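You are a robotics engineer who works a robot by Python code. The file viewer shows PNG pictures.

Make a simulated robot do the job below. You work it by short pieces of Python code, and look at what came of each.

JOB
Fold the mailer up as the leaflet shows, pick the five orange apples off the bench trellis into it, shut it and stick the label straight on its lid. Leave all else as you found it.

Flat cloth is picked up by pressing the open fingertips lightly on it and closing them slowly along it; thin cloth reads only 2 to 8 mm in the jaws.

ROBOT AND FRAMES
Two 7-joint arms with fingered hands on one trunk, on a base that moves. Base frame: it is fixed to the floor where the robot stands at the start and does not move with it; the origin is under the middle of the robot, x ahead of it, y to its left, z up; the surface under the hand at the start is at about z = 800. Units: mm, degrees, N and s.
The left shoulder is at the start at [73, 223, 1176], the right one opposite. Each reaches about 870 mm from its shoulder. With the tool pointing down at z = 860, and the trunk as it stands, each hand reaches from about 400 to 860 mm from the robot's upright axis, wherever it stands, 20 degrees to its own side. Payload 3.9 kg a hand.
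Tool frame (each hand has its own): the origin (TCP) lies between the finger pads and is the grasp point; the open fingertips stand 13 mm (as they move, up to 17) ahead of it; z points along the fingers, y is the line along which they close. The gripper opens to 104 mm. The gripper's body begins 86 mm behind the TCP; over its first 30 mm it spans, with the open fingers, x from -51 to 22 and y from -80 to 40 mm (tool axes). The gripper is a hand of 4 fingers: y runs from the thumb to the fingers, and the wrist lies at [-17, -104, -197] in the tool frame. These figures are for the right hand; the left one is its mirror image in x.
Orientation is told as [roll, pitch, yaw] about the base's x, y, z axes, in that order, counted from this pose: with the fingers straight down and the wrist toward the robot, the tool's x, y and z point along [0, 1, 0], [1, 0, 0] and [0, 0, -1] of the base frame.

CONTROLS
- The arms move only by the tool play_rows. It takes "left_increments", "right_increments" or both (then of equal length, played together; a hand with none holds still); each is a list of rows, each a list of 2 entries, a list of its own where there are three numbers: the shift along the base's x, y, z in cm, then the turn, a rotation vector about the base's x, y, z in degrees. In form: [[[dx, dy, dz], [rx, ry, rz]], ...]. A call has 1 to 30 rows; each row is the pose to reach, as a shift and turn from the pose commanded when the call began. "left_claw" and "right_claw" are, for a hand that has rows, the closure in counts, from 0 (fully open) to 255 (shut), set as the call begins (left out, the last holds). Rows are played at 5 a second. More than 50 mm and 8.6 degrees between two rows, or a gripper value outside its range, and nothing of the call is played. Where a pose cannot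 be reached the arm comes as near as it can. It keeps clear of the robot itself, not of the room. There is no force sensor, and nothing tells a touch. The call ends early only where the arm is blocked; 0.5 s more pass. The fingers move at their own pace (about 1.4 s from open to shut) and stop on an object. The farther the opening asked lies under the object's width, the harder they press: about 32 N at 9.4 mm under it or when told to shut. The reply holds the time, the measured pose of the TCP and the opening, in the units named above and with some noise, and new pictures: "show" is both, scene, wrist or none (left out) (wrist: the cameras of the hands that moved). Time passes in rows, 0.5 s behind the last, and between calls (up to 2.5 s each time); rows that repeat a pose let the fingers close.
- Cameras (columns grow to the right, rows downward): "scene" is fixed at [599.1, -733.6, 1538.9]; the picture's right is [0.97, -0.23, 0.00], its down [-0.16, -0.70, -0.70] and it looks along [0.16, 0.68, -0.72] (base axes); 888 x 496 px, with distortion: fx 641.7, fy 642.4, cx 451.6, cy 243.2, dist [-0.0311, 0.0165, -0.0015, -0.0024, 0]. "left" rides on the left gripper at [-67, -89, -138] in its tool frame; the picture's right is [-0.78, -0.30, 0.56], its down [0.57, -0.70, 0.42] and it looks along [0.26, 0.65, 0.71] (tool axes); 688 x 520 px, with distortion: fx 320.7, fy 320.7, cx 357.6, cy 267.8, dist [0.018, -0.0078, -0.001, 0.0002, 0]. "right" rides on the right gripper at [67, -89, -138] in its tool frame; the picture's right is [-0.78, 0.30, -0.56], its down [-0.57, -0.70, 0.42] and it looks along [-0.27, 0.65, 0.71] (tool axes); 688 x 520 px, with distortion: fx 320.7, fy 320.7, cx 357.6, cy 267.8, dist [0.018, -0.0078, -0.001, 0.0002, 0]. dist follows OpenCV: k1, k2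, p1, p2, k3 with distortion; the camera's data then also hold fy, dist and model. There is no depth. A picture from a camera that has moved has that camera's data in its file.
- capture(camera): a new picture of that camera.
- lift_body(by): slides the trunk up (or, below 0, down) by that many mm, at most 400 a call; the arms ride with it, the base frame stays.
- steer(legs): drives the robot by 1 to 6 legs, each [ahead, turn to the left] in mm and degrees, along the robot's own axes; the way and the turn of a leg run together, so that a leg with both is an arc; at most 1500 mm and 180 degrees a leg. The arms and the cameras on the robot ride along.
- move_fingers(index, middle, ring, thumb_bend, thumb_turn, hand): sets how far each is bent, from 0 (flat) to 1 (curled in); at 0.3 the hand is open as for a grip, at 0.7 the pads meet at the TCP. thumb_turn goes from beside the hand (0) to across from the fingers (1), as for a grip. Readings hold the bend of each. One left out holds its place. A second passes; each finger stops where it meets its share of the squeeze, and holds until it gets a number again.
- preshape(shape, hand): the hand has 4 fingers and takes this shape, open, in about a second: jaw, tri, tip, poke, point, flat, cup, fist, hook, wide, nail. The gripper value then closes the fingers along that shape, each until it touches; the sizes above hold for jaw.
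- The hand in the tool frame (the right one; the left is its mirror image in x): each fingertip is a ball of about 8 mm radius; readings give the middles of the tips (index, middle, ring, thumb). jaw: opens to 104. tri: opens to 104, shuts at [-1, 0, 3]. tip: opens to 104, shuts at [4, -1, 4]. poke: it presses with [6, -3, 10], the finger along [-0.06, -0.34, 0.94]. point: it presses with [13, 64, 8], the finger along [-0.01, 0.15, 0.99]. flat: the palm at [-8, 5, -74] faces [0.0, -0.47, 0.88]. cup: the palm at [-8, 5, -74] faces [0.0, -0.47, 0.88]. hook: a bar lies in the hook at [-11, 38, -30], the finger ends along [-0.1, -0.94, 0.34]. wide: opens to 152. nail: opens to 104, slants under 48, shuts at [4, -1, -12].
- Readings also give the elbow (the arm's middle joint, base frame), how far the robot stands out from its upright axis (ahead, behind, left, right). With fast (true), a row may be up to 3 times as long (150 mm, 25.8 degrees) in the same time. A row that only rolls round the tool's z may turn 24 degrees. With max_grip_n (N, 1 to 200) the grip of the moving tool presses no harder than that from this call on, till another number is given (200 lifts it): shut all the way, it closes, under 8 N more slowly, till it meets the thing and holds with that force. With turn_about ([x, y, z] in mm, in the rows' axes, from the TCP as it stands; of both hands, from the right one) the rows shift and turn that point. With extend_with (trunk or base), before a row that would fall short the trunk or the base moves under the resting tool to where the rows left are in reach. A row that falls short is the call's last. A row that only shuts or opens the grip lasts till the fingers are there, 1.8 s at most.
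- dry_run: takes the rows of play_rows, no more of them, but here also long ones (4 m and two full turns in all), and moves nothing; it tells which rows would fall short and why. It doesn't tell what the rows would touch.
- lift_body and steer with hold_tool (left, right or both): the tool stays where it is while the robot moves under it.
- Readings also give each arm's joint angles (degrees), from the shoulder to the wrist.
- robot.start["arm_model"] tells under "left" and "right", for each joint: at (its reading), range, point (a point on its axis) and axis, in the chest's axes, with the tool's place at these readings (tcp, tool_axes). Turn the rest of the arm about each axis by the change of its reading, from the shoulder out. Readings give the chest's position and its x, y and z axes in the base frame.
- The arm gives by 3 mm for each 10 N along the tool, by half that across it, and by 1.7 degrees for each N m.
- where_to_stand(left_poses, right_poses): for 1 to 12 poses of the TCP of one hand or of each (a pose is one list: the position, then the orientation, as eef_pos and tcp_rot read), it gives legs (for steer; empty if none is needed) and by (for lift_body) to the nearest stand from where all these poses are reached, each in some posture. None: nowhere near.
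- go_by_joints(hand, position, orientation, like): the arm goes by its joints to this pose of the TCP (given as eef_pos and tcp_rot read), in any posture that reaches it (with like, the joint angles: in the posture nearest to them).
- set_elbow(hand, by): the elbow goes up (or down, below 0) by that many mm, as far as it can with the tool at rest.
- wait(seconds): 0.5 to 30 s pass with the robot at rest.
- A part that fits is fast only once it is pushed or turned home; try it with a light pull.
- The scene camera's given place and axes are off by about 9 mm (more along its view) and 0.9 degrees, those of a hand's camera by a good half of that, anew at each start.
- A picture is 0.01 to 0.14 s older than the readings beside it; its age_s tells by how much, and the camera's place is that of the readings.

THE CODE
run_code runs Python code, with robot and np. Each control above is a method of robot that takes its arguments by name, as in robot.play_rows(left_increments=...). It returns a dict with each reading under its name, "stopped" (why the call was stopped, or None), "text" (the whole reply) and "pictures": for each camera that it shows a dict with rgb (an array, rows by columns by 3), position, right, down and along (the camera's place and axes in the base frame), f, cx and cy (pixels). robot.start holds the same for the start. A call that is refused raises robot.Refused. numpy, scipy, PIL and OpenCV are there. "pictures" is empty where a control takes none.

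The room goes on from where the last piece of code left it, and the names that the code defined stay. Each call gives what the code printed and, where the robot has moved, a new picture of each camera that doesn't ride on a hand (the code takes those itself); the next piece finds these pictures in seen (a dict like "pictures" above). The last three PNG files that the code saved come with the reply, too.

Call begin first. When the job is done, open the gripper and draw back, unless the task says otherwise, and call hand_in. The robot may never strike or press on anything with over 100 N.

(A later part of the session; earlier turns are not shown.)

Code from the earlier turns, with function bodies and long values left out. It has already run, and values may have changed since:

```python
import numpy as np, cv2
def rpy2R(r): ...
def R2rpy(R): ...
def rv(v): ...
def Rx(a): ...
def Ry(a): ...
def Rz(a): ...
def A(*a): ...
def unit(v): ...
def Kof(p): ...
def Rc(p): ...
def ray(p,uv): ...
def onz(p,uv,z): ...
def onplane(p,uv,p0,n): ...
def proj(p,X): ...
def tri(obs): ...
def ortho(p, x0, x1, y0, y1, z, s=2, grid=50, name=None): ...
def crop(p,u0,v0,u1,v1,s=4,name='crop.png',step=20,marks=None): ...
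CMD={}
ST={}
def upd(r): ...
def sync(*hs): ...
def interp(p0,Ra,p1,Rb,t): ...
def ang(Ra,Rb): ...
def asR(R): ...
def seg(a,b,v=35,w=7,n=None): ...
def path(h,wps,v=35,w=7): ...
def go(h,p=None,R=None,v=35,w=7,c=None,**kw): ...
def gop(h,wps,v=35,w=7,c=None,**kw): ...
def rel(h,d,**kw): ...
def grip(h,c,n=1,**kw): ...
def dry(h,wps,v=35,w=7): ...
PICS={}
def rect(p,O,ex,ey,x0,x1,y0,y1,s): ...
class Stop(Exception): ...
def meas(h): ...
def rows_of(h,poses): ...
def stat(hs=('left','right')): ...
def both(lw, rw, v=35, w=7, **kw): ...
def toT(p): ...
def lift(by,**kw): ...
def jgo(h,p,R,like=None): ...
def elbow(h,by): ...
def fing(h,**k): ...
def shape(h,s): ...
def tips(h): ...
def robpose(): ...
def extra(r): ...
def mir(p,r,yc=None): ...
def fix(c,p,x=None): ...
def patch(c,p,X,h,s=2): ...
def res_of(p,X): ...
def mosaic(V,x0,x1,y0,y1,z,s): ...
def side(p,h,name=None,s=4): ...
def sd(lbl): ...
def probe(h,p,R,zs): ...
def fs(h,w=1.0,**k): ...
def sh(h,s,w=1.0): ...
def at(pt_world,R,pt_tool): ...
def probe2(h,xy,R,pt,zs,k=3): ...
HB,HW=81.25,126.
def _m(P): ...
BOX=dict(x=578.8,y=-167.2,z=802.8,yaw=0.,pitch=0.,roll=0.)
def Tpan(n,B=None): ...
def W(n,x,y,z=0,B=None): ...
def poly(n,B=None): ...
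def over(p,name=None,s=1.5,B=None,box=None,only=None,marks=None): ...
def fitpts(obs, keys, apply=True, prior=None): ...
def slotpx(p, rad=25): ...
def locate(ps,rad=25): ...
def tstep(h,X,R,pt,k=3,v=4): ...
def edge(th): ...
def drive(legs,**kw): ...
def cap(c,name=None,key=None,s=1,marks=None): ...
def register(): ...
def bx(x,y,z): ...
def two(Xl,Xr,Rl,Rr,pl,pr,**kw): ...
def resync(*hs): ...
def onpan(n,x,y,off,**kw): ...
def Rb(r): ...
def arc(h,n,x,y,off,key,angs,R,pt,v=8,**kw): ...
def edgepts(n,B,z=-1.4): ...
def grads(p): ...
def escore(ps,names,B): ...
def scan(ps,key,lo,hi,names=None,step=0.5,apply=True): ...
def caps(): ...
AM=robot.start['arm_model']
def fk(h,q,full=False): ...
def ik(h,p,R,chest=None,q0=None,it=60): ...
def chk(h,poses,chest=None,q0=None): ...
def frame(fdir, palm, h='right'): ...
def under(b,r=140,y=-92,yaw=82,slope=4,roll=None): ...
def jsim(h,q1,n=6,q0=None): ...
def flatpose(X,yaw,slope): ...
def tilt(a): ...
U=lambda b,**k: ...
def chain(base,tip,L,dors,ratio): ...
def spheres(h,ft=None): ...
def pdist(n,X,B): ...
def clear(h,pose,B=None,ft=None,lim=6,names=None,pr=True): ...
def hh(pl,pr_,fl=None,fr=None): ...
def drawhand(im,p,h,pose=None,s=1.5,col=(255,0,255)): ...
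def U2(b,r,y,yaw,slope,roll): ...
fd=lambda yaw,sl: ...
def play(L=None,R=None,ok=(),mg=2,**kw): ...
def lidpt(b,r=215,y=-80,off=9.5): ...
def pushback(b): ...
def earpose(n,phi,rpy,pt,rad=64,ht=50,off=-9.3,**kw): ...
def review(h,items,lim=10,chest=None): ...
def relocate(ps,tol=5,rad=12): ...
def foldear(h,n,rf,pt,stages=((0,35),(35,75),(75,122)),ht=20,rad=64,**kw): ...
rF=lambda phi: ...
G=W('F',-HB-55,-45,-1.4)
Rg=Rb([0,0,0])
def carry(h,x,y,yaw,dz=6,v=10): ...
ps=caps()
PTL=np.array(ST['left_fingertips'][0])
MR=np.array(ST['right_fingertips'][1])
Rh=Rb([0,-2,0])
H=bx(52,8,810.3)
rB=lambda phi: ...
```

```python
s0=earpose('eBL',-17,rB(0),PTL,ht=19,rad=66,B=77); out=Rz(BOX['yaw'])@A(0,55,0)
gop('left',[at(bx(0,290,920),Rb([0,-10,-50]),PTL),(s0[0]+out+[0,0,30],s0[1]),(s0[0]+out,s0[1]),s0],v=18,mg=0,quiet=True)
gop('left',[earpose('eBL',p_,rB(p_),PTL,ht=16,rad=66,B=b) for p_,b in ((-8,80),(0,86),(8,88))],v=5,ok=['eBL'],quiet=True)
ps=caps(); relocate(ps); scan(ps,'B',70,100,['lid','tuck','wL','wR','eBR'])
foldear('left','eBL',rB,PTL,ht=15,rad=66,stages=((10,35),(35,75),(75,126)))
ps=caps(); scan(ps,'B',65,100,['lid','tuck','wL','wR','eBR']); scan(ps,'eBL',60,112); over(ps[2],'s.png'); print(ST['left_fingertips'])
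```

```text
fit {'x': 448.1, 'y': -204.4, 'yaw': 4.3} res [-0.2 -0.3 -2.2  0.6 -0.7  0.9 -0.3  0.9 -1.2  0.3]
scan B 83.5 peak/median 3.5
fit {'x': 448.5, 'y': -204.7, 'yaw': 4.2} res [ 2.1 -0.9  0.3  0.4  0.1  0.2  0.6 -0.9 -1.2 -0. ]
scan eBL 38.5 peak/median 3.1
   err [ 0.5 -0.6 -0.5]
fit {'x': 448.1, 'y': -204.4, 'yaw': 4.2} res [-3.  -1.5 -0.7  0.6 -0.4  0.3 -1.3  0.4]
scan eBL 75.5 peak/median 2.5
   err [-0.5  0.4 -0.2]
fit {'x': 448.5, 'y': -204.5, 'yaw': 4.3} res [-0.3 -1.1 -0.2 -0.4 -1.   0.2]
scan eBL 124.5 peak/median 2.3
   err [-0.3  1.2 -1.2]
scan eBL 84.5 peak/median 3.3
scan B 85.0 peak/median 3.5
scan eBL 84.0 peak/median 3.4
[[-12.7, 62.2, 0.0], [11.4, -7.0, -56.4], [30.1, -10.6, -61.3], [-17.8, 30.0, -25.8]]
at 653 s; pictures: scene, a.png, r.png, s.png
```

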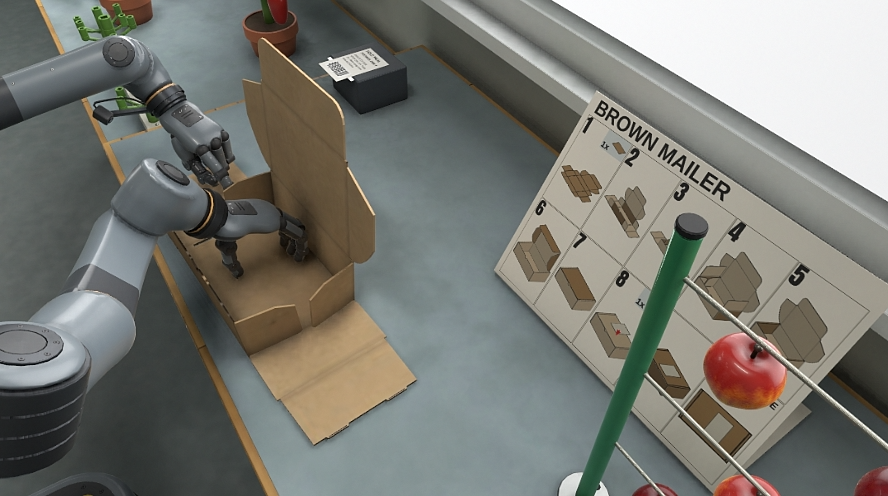

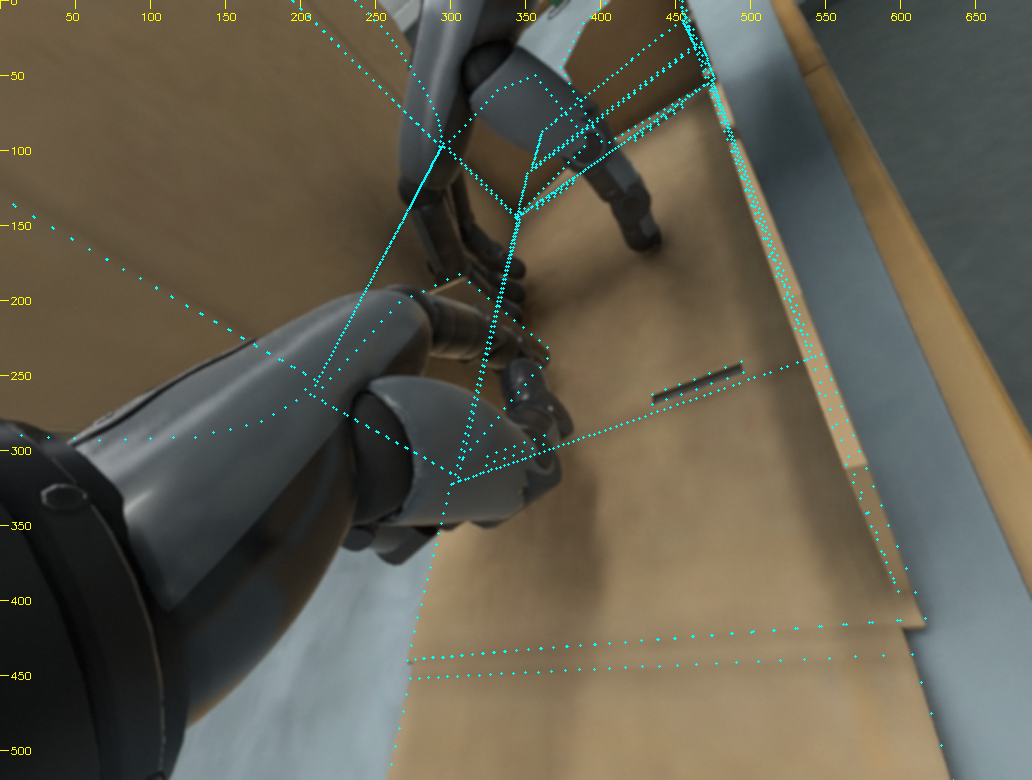

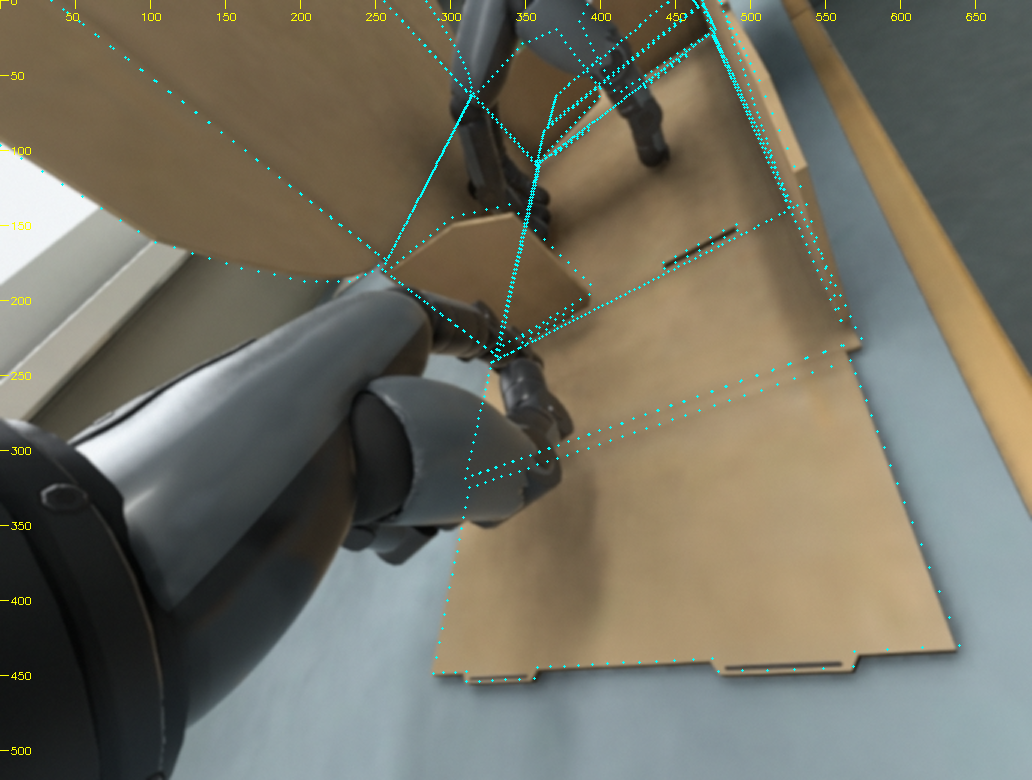

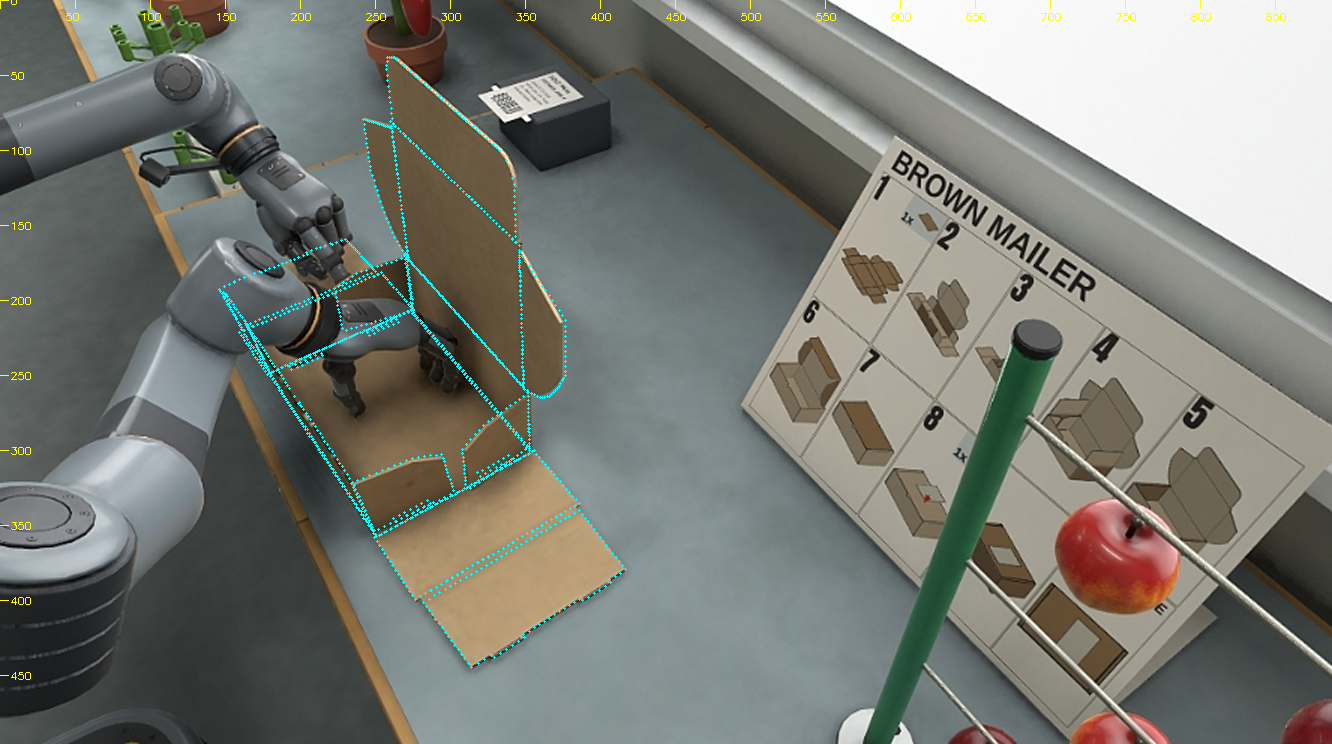

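```python
import types
fs_=[k for k,v in globals().items() if isinstance(v,types.FunctionType)]
print(fs_)
print(BOX)
ps=caps(); over(ps[2],'a.png',3,box=(150,150,560,496)); over(ps[0],'b.png',1.5); over(ps[1],'c.png',1.5); stat()
```

```text
['rpy2R', 'R2rpy', 'rv', 'Rx', 'Ry', 'Rz', 'A', 'unit', 'Kof', 'Rc', 'ray', 'onz', 'onplane', 'proj', 'tri', 'ortho', 'crop', 'upd', 'meas', 'sync', 'interp', 'ang', 'asR', 'rows_of', 'stat', 'play', 'seg', 'path', 'go', 'gop', 'rel', 'grip', 'dry', 'cap', 'rect', 'extra', 'both', 'toT', 'lift', 'jgo', 'elbow', 'fing', 'shape', 'tips', 'robpose', 'mir', 'least_squares', 'fix', 'patch', 'res_of', 'unpack', 'fres', 'mosaic', 'side', 'sd', 'probe', 'fs', 'sh', 'at', 'probe2', '_m', 'Tpan', 'W', 'poly', 'over', 'fitpts', 'slotpx', 'locate', 'tstep', 'edge', 'drive', '_cap', 'register', 'bx', 'two', 'resync', 'onpan', 'Rb', 'arc', 'edgepts', 'grads', 'escore', 'scan', 'caps', 'fk', 'ik', 'chk', 'frame', 'fd', 'under', 'jsim', 'flatpose', 'tilt', 'U', 'brentq', 'chain', 'spheres', 'pdist', 'clear', 'hh', 'drawhand', 'U2', '_play', '_play2', 'lidpt', 'pushback', 'earpose', 'review', 'rB', 'rF', 'relocate', 'foldear', 'carry']
{'x': np.float64(448.51972980158564), 'y': np.float64(-204.49160680621054), 'z': 802.8, 'yaw': np.float64(4.25215083837983), 'pitch': 0, 'roll': 0, 'F': 87.5, 'B': 85.0, 'lid': 0, 'tuck': 0.0, 'eFL': 0.0, 'eBL': 84.0, 'SL': 0.0, 'spL': 0.0, 'IL': 0.0, 'wL': 0.0, 'eFR': 84.5, 'eBR': 78.5, 'SR': 0.0, 'spR': 0.0, 'IR': 0.0, 'wR': 0}
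  L p=[455.5  27.8 808.2] rpy=[  0.1 -12.  -65.7] err=[-1.4  1.1 -0.7] aerr=0.1 gap=96.0 j=[18, 27, -5, 85, 70, -74, -60] elb=[62, 152, 987] t=652.5
  R p=[ 458.5 -183.6  817.2] rpy=[ 0.3 -1.3  4.8] err=[-1.   0.3  7.8] aerr=0.8 gap=65.2 j=[59, 34, -87, 92, 22, -61, 88] elb=[194, -505, 1108] t=652.5
at 653 s; pictures: a.png, b.png, c.png
```

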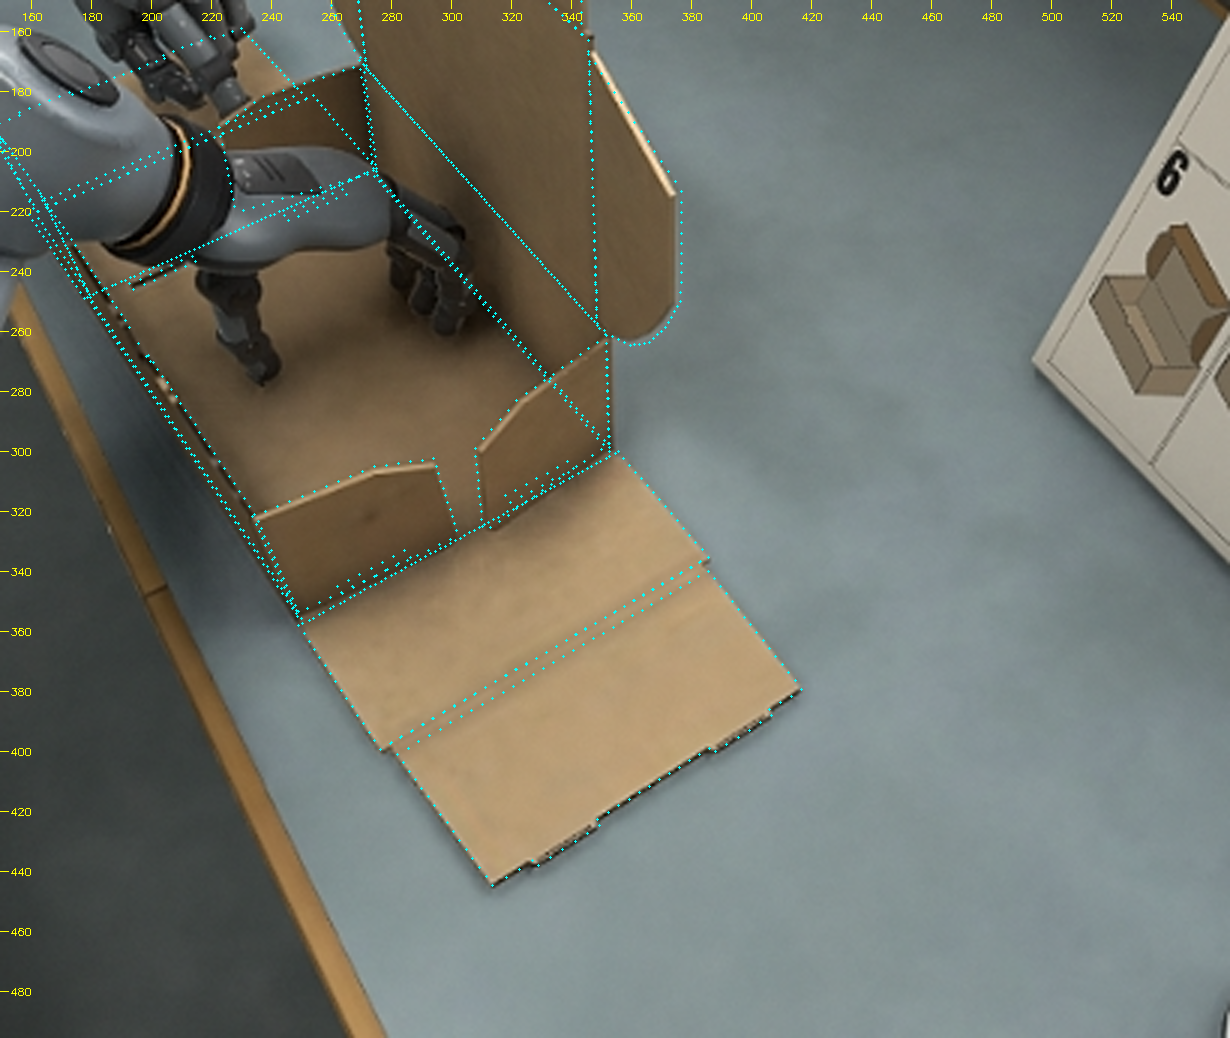

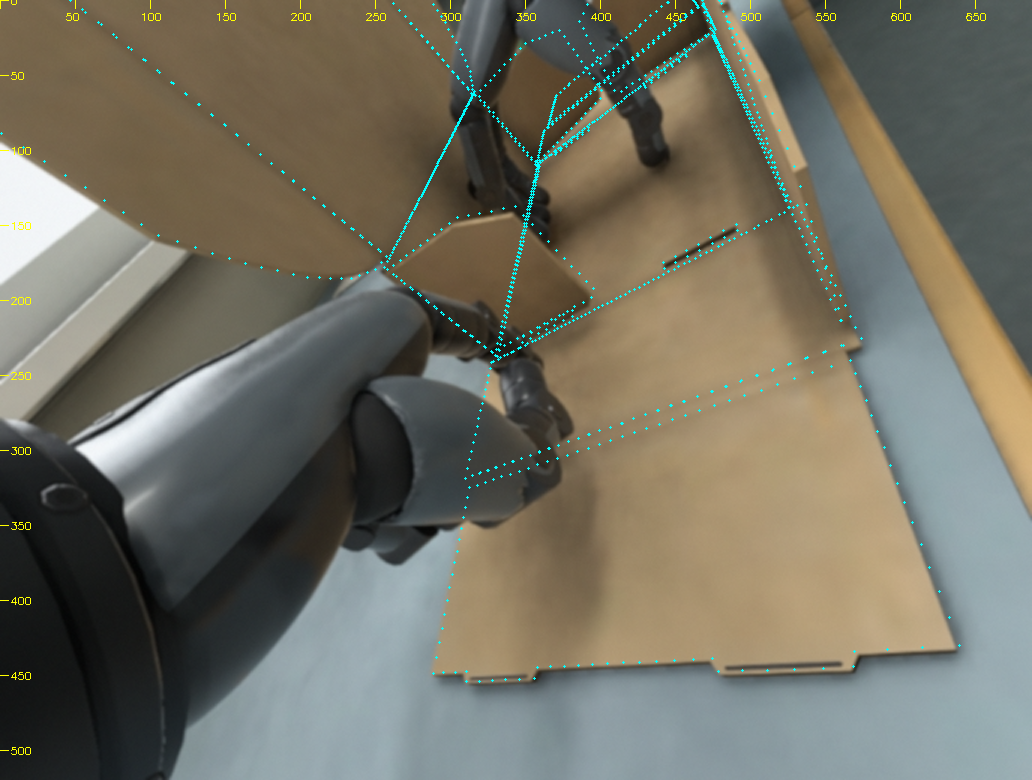

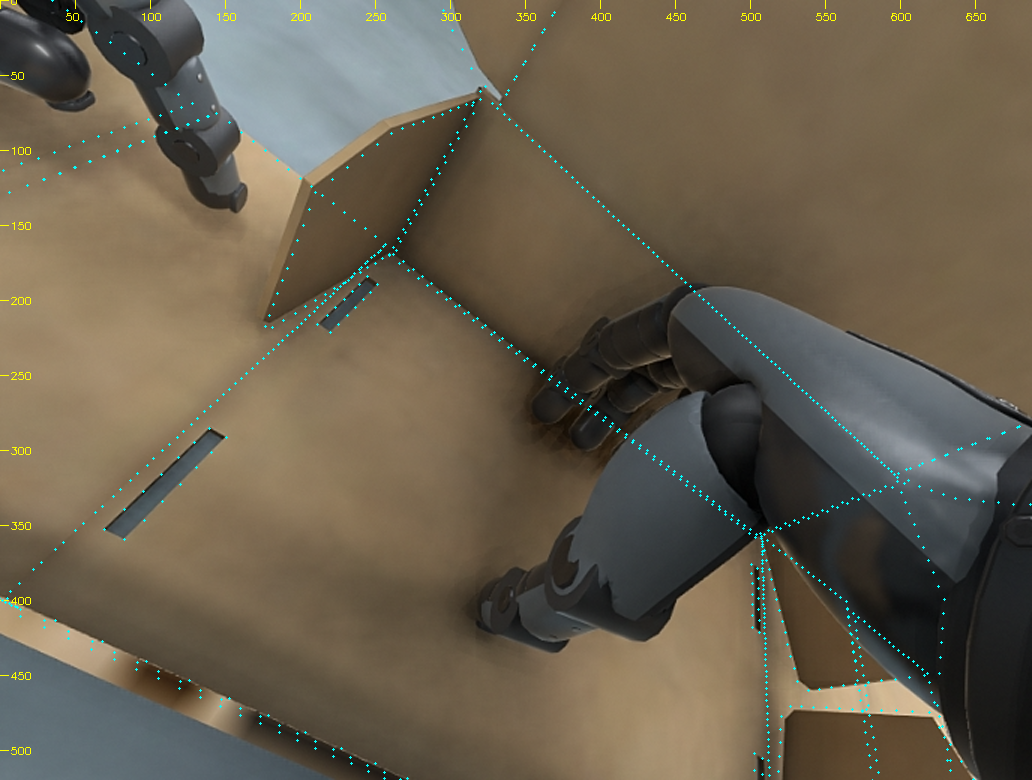

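```python
Q=Rz(BOX['yaw'])
s0=earpose('eFL',-10,rF(0),PTL,ht=14)
o1=(CMD['left'][0]+Q@A(0,60,5),CMD['left'][1])
o2=(s0[0]+Q@A(-15,60,0),s0[1])
mid=((o1[0]+o2[0])/2+Q@A(0,30,40),interp(*o1,*o2,.5)[1])
review('left',[(o1,{}),(mid,{}),(o2,{}),(s0,{})]+[(earpose('eFL',a,rF(a),PTL,ht=14),{'eFL':a}) for a in (0,35,75,124)])
gop('left',[o1,mid,o2],v=25)
go('left',*s0,v=15,ok=['eFL'])
ps=caps(); relocate(ps); over(ps[0],'b.png',1.5)
```

```text
{}  | L.idx3-R.idx2=183 | q [ 18  38  -8  81  83 -71 -64] 
{}  | L.idx2-R.cam=177 | q [ -3  48   0 106  87 -66 -54] 
{} table:idx3=9 | L.idx1-R.cam=176 | q [-21  45  -1 120  77 -54 -50] 
{} table:idx3=7 | L.idx1-R.cam=125 | q [-15  43 -10 121  66 -51 -39] 
{'eFL': 0} eFL:idx3=1 SL:idx3=7 table:idx3=8 | L.idx1-R.cam=126 | q [-13  44 -11 119  68 -51 -39] 
{'eFL': 35} eFL:idx3=1 SL:idx3=6 table:idx3=9 | L.idx1-R.cam=122 | q [ -3  45 -14 111  73 -53 -43] 
{'eFL': 75} eFL:idx3=1 SL:idx3=8 | L.idx3-R.th1=102 | q [  7  43 -19 104  75 -55 -45] 
{'eFL': 124} eFL:idx3=1 base:idx3=8 | L.idx3-R.th2=50 | q [ 13  40 -25 101  73 -55 -44] 
  L p=[286.4  87.4 800.8] rpy=[  0.  -12.2 -53.9] err=[-0.9  0.6 -0.8] aerr=0.3 gap=96.0 j=[-19, 26, 8, 119, 67, -71, -55] elb=[-132, 159, 970] t=655.2
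  L p=[306.9  27.2 801.1] rpy=[  0.1 -12.2 -53.9] err=[ 0.2 -0.9 -0.5] aerr=0.3 gap=96.0 j=[-16, 23, -1, 120, 58, -68, -48] elb=[-114, 143, 958] t=656.7
fit {'x': 448.3, 'y': -204.3, 'yaw': 4.2} res [-0.3  0.5  0.4 -0.1 -1.2  0.3]
at 657 s; pictures: scene, b.png
```

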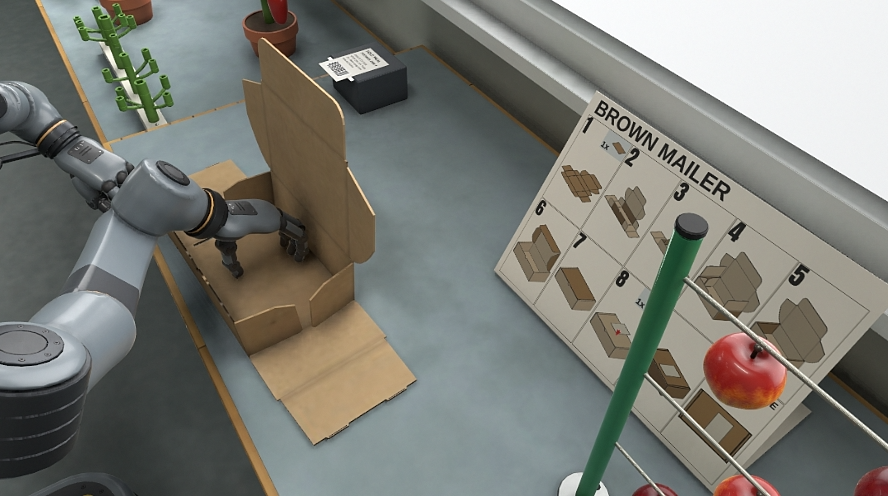

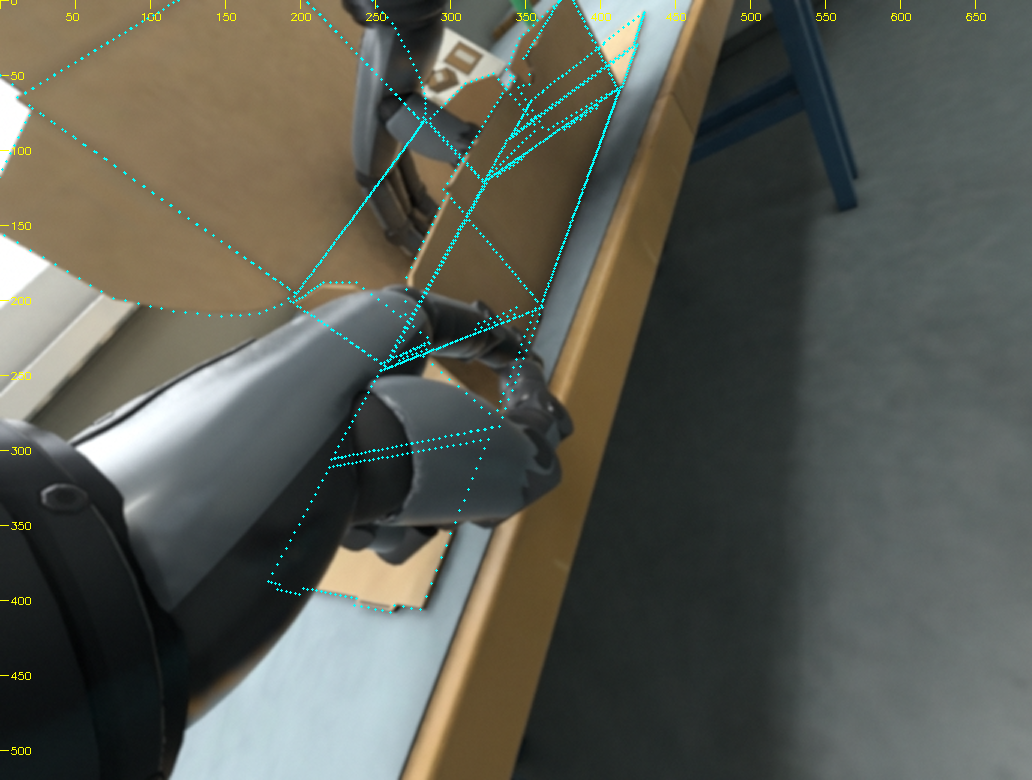

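```python
foldear('left','eFL',rF,PTL,ht=14,stages=((0,35),(35,75),(75,124)))
print({k:round(float(v),1) for k,v in BOX.items()})
over(PICS['right'],'c.png')
```

```text
fit {'x': 448.5, 'y': -204.7, 'yaw': 4.2} res [ 0.2  0.2  0.1  0.1 -1.1  0.1]
scan eFL 31.0 peak/median 1.7
   err [-0.1  1.1  0.1]
fit {'x': 448.3, 'y': -204.5, 'yaw': 4.2} res [-0.3  0.5  0.4 -0.1 -1.2  0.2]
scan eFL 75.0 peak/median 2.5
   err [0.1 0.8 0.6]
fit {'x': 448.5, 'y': -204.5, 'yaw': 4.2} res [ 0.3  0.3 -1.   0. ]
scan eFL 124.0 peak/median 3.3
   err [-1.   0.5 -1.5]
scan eFL 81.5 peak/median 2.1
{'x': 448.5, 'y': -204.5, 'z': 802.8, 'yaw': 4.2, 'pitch': 0.0, 'roll': 0.0, 'F': 87.5, 'B': 85.0, 'lid': 0.0, 'tuck': 0.0, 'eFL': 81.5, 'eBL': 84.0, 'SL': 0.0, 'spL': 0.0, 'IL': 0.0, 'wL': 0.0, 'eFR': 84.5, 'eBR': 78.5, 'SR': 0.0, 'spR': 0.0, 'IR': 0.0, 'wR': 0.0}
at 668 s; pictures: scene, r.png, s.png, c.png
```

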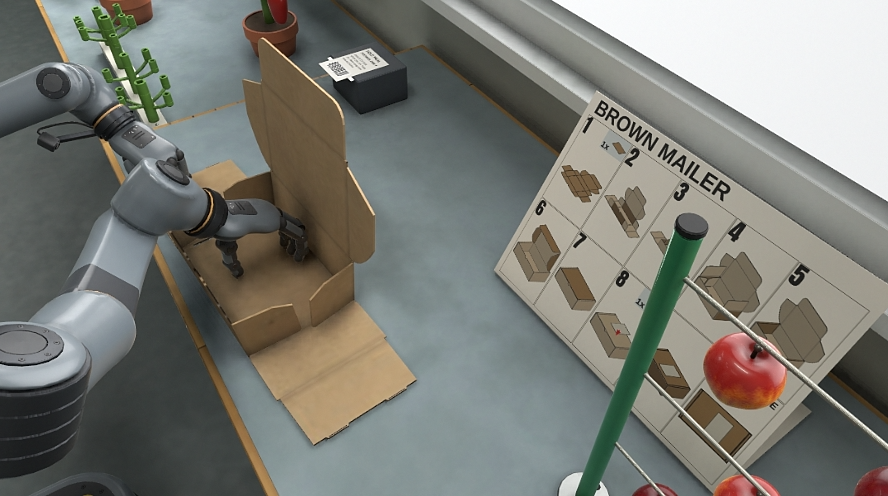

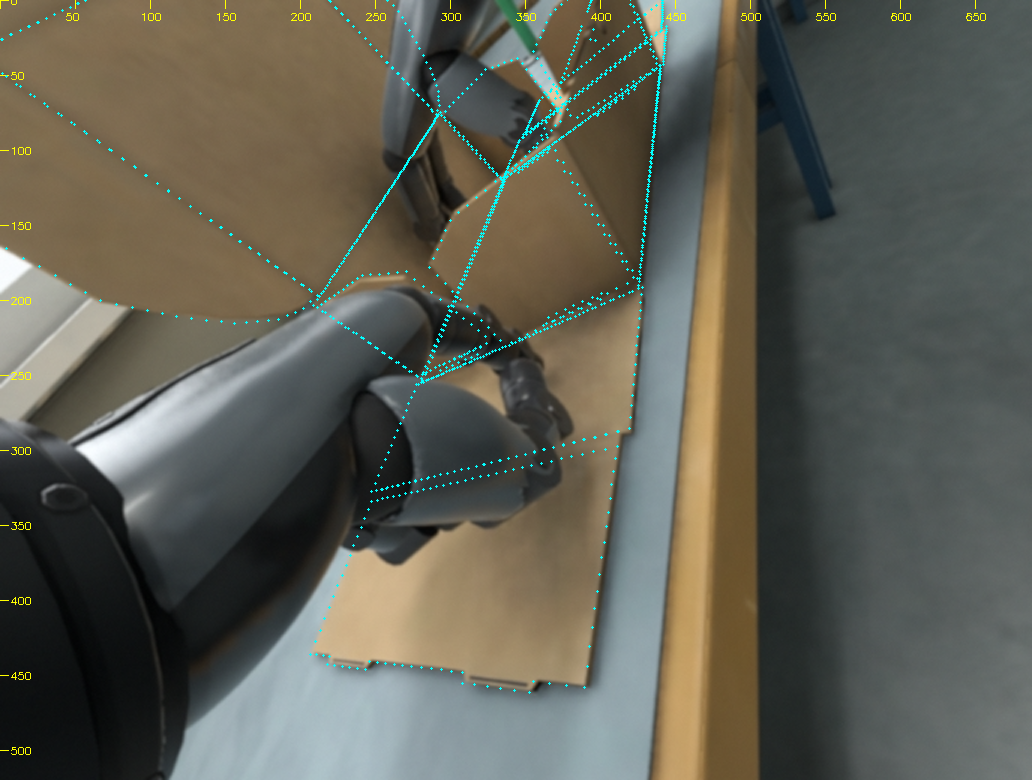

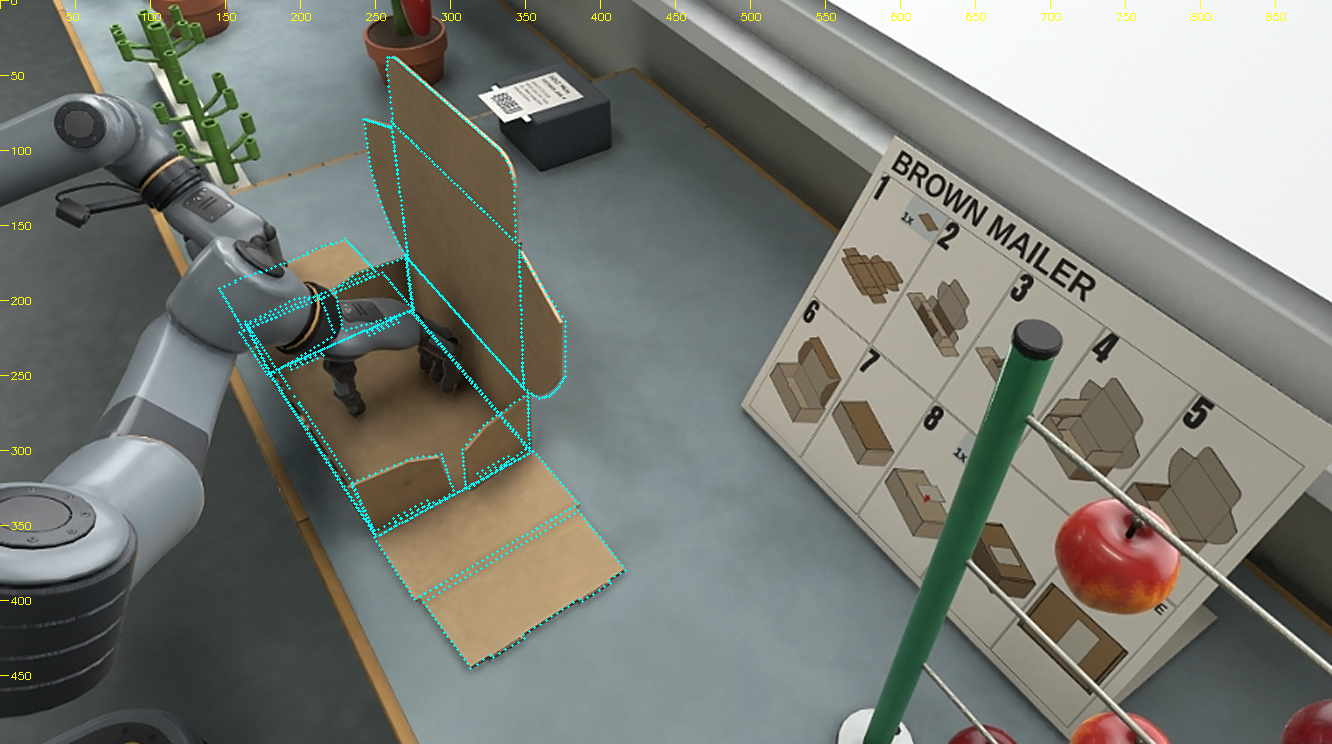

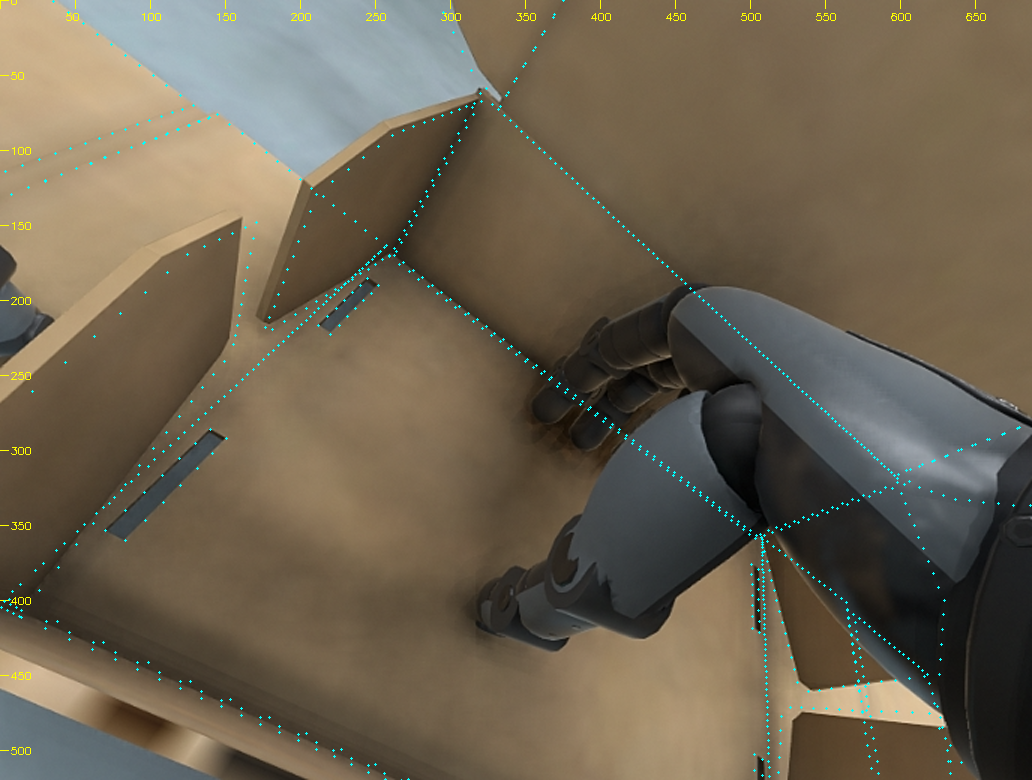

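```python
print(np.array(AM['left']['range']).tolist(), robpose())
TN=A(0,-32,-13)
ftN=[[-4,30,-13],[11,45,-40],[35,45,-40],[0,-32,-13]]
def sidept(s,r,x,off,**st):
    sg=1 if s=='L' else -1
    return onpan('I'+s,x,sg*(210.5+r),off,**st)
for yw in (-90,-70,-55):
    print('yaw',yw); q=None
    L=[at(bx(0,295,807),Rb([0,-8,yw]),TN)]
    for a,th in ((5,25),(10,40),(30,35),(60,20),(88,5)):
        L.append(at(sidept('L',62,0,-9.3,SL=a,spL=min(a*.5,8),IL=min(a*.5,7)),Rb([0,-th,yw]),TN))
    L.append((bx(0,100,860),Rb([0,-25,yw]))); L.append((bx(0,123,822),Rb([0,0,yw])))
    chk('left',L)
```

```text
[[-66.0, 170.0], [-23.0, 147.0], [-147.0, 147.0], [2.0, 144.0], [-164.0, 164.0], [-115.0, 115.0], [-172.0, 172.0]] (array([-134.2, -188.6, 1223.2]), np.float64(-0.736993737421141))
yaw -90
  l p=[429  56 799] q=[ 26  43 -21  77  91 -77 -77] e=0/0 elb=[  90  207 1041] wrist=[437 188 979]
  l p=[431  33 812] q=[ 26  39 -15  68 105 -81 -87] e=0/0 elb=[  94  195 1034] wrist=[435 212 946]
  l p=[431  33 840] q=[ 27  35  -7  58 113 -90 -94] e=0/0 elb=[ 102  182 1029] wrist=[433 240 923]
  l p=[433  10 889] q=[ 24  39  -8  76 111 -84 -81] e=0/0 elb=[  85  198 1030] wrist=[435 210 991]
  l p=[437 -47 931] q=[ 29  45 -20  93 101 -74 -61] e=0/0 elb=[ 103  213 1058] wrist=[ 442  119 1080]
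  l p=[ 442 -114  938] q=[ 44  46 -39  97  90 -69 -42] e=0/0 elb=[ 153  196 1097] wrist=[ 450    8 1125]
  l p=[ 441 -105  860] q=[ 29  35 -25  84 100 -68 -69] e=0/0 elb=[ 108  173 1028] wrist=[445  74 994]
  l p=[440 -82 822] q=[ 38  41 -43  87  83 -66 -52] e=0/0 elb=[ 137  182 1062] wrist=[ 449   24 1019]
yaw -70
  l p=[441  59 799] q=[ 16  36 -11  86  76 -70 -59] e=0/0 elb=[  51  192 1005] wrist=[403 185 979]
  l p=[443  36 812] q=[ 13  33  -4  84  91 -67 -71] e=0/0 elb=[ 36 184 993] wrist=[385 205 946]
  l p=[442  35 840] q=[ 12  28   6  80 101 -73 -81] e=0/0 elb=[ 31 166 981] wrist=[373 231 923]
  l p=[444  13 889] q=[ 11  32   2  93  96 -69 -67] e=0/0 elb=[ 26 181 988] wrist=[378 201 991]
  l p=[449 -44 931] q=[ 19  40 -13 105  82 -64 -41] e=0/0 elb=[  61  206 1021] wrist=[ 396  114 1080]
  l p=[ 453 -112  938] q=[ 35  43 -33 104  70 -66 -20] e=0/0 elb=[ 128  195 1064] wrist=[ 419    6 1125]
  l p=[ 441 -105  860] q=[ 18  39 -26 100  84 -47 -47] e=0/0 elb=[  57  197 1012] wrist=[384  64 994]
  l p=[440 -82 822] q=[ 30  42 -41  96  67 -58 -27] e=0/0 elb=[ 107  195 1045] wrist=[ 412   20 1019]
yaw -55
  l p=[448  64 799] q=[ 11  30  -6  92  62 -65 -45] e=0/0 elb=[ 27 172 982] wrist=[379 176 979]
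  l p=[450  41 812] q=[  6  28  -1  93  77 -57 -58] e=0/0 elb=[  0 165 971] wrist=[351 189 946]
  l p=[450  40 840] q=[  3  23   8  92  92 -59 -72] e=0/0 elb=[-13 147 960] wrist=[332 211 923]
  l p=[452  18 889] q=[  3  27   3 103  83 -56 -55] e=0/0 elb=[-12 165 969] wrist=[339 182 991]
  l p=[456 -39 931] q=[ 13  35 -12 111  62 -59 -25] e=0/0 elb=[ 35 187 995] wrist=[ 365  100 1080]
  l p=[ 460 -107  938] q=[ 30  38 -30 108  53 -67  -4] e=0/0 elb=[ 110  181 1035] wrist=[ 397   -2 1125]
  l p=[ 441 -105  860] q=[ 11  37 -28 108  58 -37 -22] e=0/0 elb=[ 23 193 994] wrist=[342  44 994]
  l p=[440 -82 822] q=[ 24  38 -37 101  50 -58  -9] e=0/0 elb=[  82  185 1017] wrist=[ 387   10 1019]
at 668 s; pictures: none, as the robot has not moved
```

```python
Q=Rz(BOX['yaw'])
rel('left',Q@A(0,50,10),v=15,ok=['eFL'],quiet=True)
go('left',*at(bx(0,310,890),Rb([0,-8,-90]),TN),v=25)
sh('left','flat',1.2); sh('left','nail',1.2); grip('left',140,n=6)
print(ST['left_bend'],ST['left_fingertips'],ST['left_finger_gap'])
ps=caps(); relocate(ps); over(ps[0],'b.png',1.5); over(ps[1],'c.png',1.5)
```

```text
L p=[429.1  73.7 880.8] rpy=[  0.1  -7.9 -86. ] err=[ 0.7  2.4 -0.8] aerr=0.2 gap=0.0 j=[23, 36, -3, 86, 81, -94, -69] elb=[85, 189, 1023] t=670.6
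flat [0.0, 0.0, 0.01, 0.33, 0.0] [[-17.0, 94.8, -24.1], [11.2, 106.5, -18.7], [38.9, 95.6, -23.2], [-40.9, 56.2, -46.2]]
nail [0.31, 0.93, 0.95, 0.36, 0.98] [[-12.2, 58.2, 3.9], [11.7, -2.6, -45.9], [30.9, -6.6, -54.3], [-0.1, -59.5, 1.4]]
  L p=[428.7  73.8 880.8] rpy=[  0.2  -7.9 -85.8] err=[ 0.3  2.5 -0.8] aerr=0.2 gap=46.9 j=[23, 36, -3, 86, 81, -94, -69] elb=[85, 189, 1019] t=678.2
[0.61, 0.93, 0.95, 0.4, 1.0] [[-10.7, 30.3, -12.2], [11.7, -2.6, -45.9], [30.9, -6.6, -54.3], [-1.9, -32.4, -12.4]] 46.9
fit {'x': 448.4, 'y': -204.3, 'yaw': 4.2} res [-0.  -0.   0.2  0.1 -0.9  0.2]
at 678 s; pictures: scene, b.png, c.png
```

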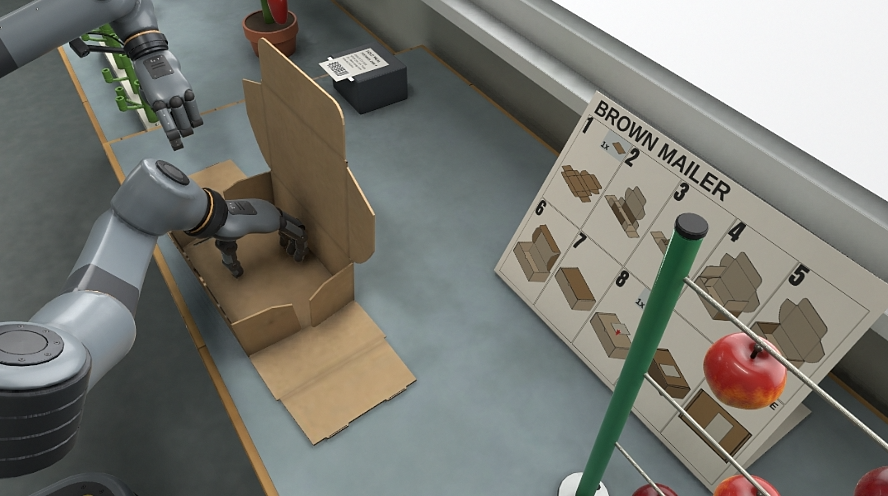

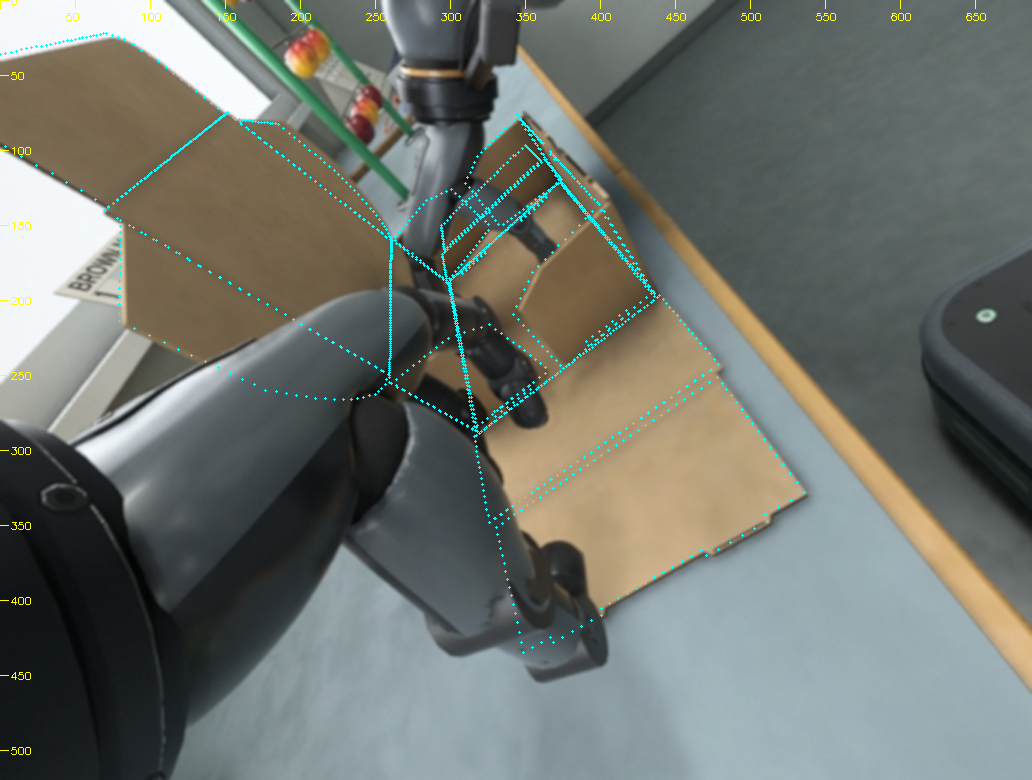

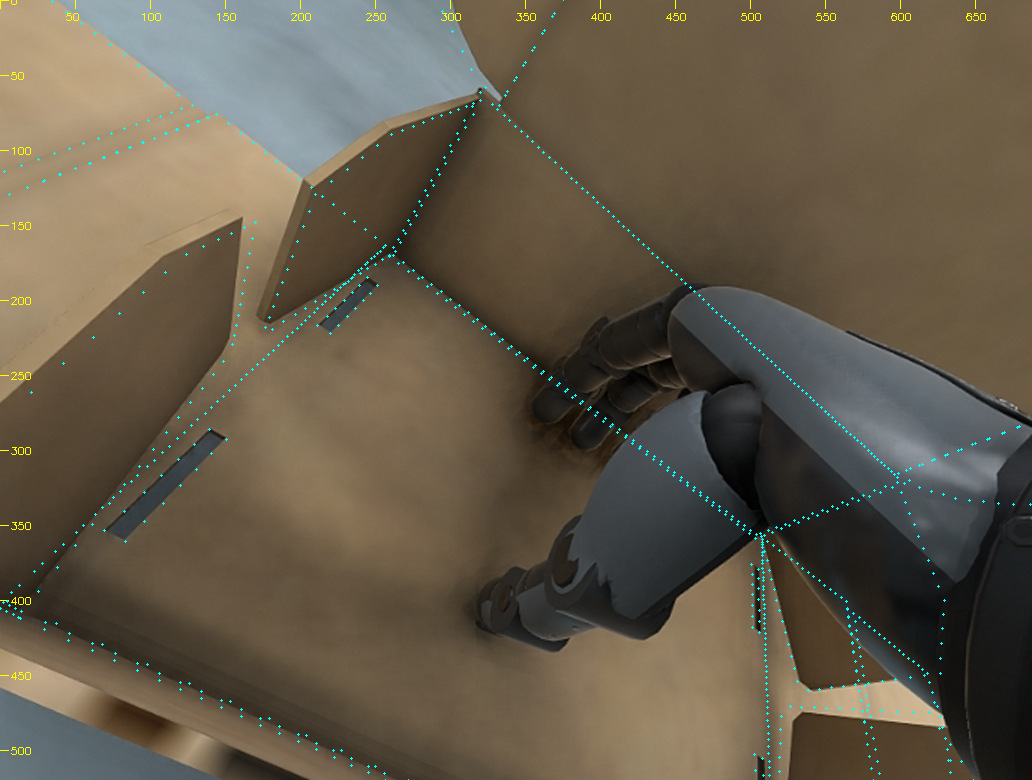

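```python
scan(ps,'F',72,95,names=['F'],apply=False); scan(ps,'F',72,95,names=['F','eFL','eFR'],apply=False); scan(ps,'B',75,95,names=['lid','tuck','wL','wR'],apply=False)
over(ps[0],'a.png',5,box=(320,60,480,280))
TN=A(-1.9,-32.4,-12.4); RN=Rb([0,-8,-90])
go('left',*at(bx(0,304,830),RN,TN),v=20,quiet=True); upd(robot.wait(seconds=.5)); resync('left')
def tobox(X): return Rz(-BOX['yaw'])@(np.array(X)-A(BOX['x'],BOX['y'],0))
for z in (814,811,809,807.5,806):
    go('left',*at(bx(0,304,z),RN,TN),v=5,quiet=True,ok=['table','IL']); upd(robot.wait(seconds=.5)); print(z,meas('left')[0]-CMD['left'][0],tobox(tips('left')[3]),ST['left_fingertips'][3])
p=cap('left'); over(p,'b.png',4,box=(300,300,520,500))
```

```text
scan F 82.0 peak/median 2.2
scan F 82.5 peak/median 1.5
scan B 85.0 peak/median 4.7
resync left [-0.4  0.2 -0.8]
814 [-0.3  1.2 -0.9] [ -0.3 305.2 813.1] [-1.9, -32.4, -12.4]
811 [0.1 1.1 0.1] [  0.1 305.1 811.1] [-1.9, -32.4, -12.4]
809 [0.2 1.7 1.1] [  0.3 305.7 810.1] [-1.9, -32.4, -12.4]
807.5 [-1.1  1.  -0.1] [ -1.1 305.1 807.4] [-1.9, -32.4, -12.4]
806 [-1.3  0.9  1.3] [  1.6 305.5 808.3] [0.8, -32.8, -13.3]
at 686 s; pictures: scene, a.png, b.png
```

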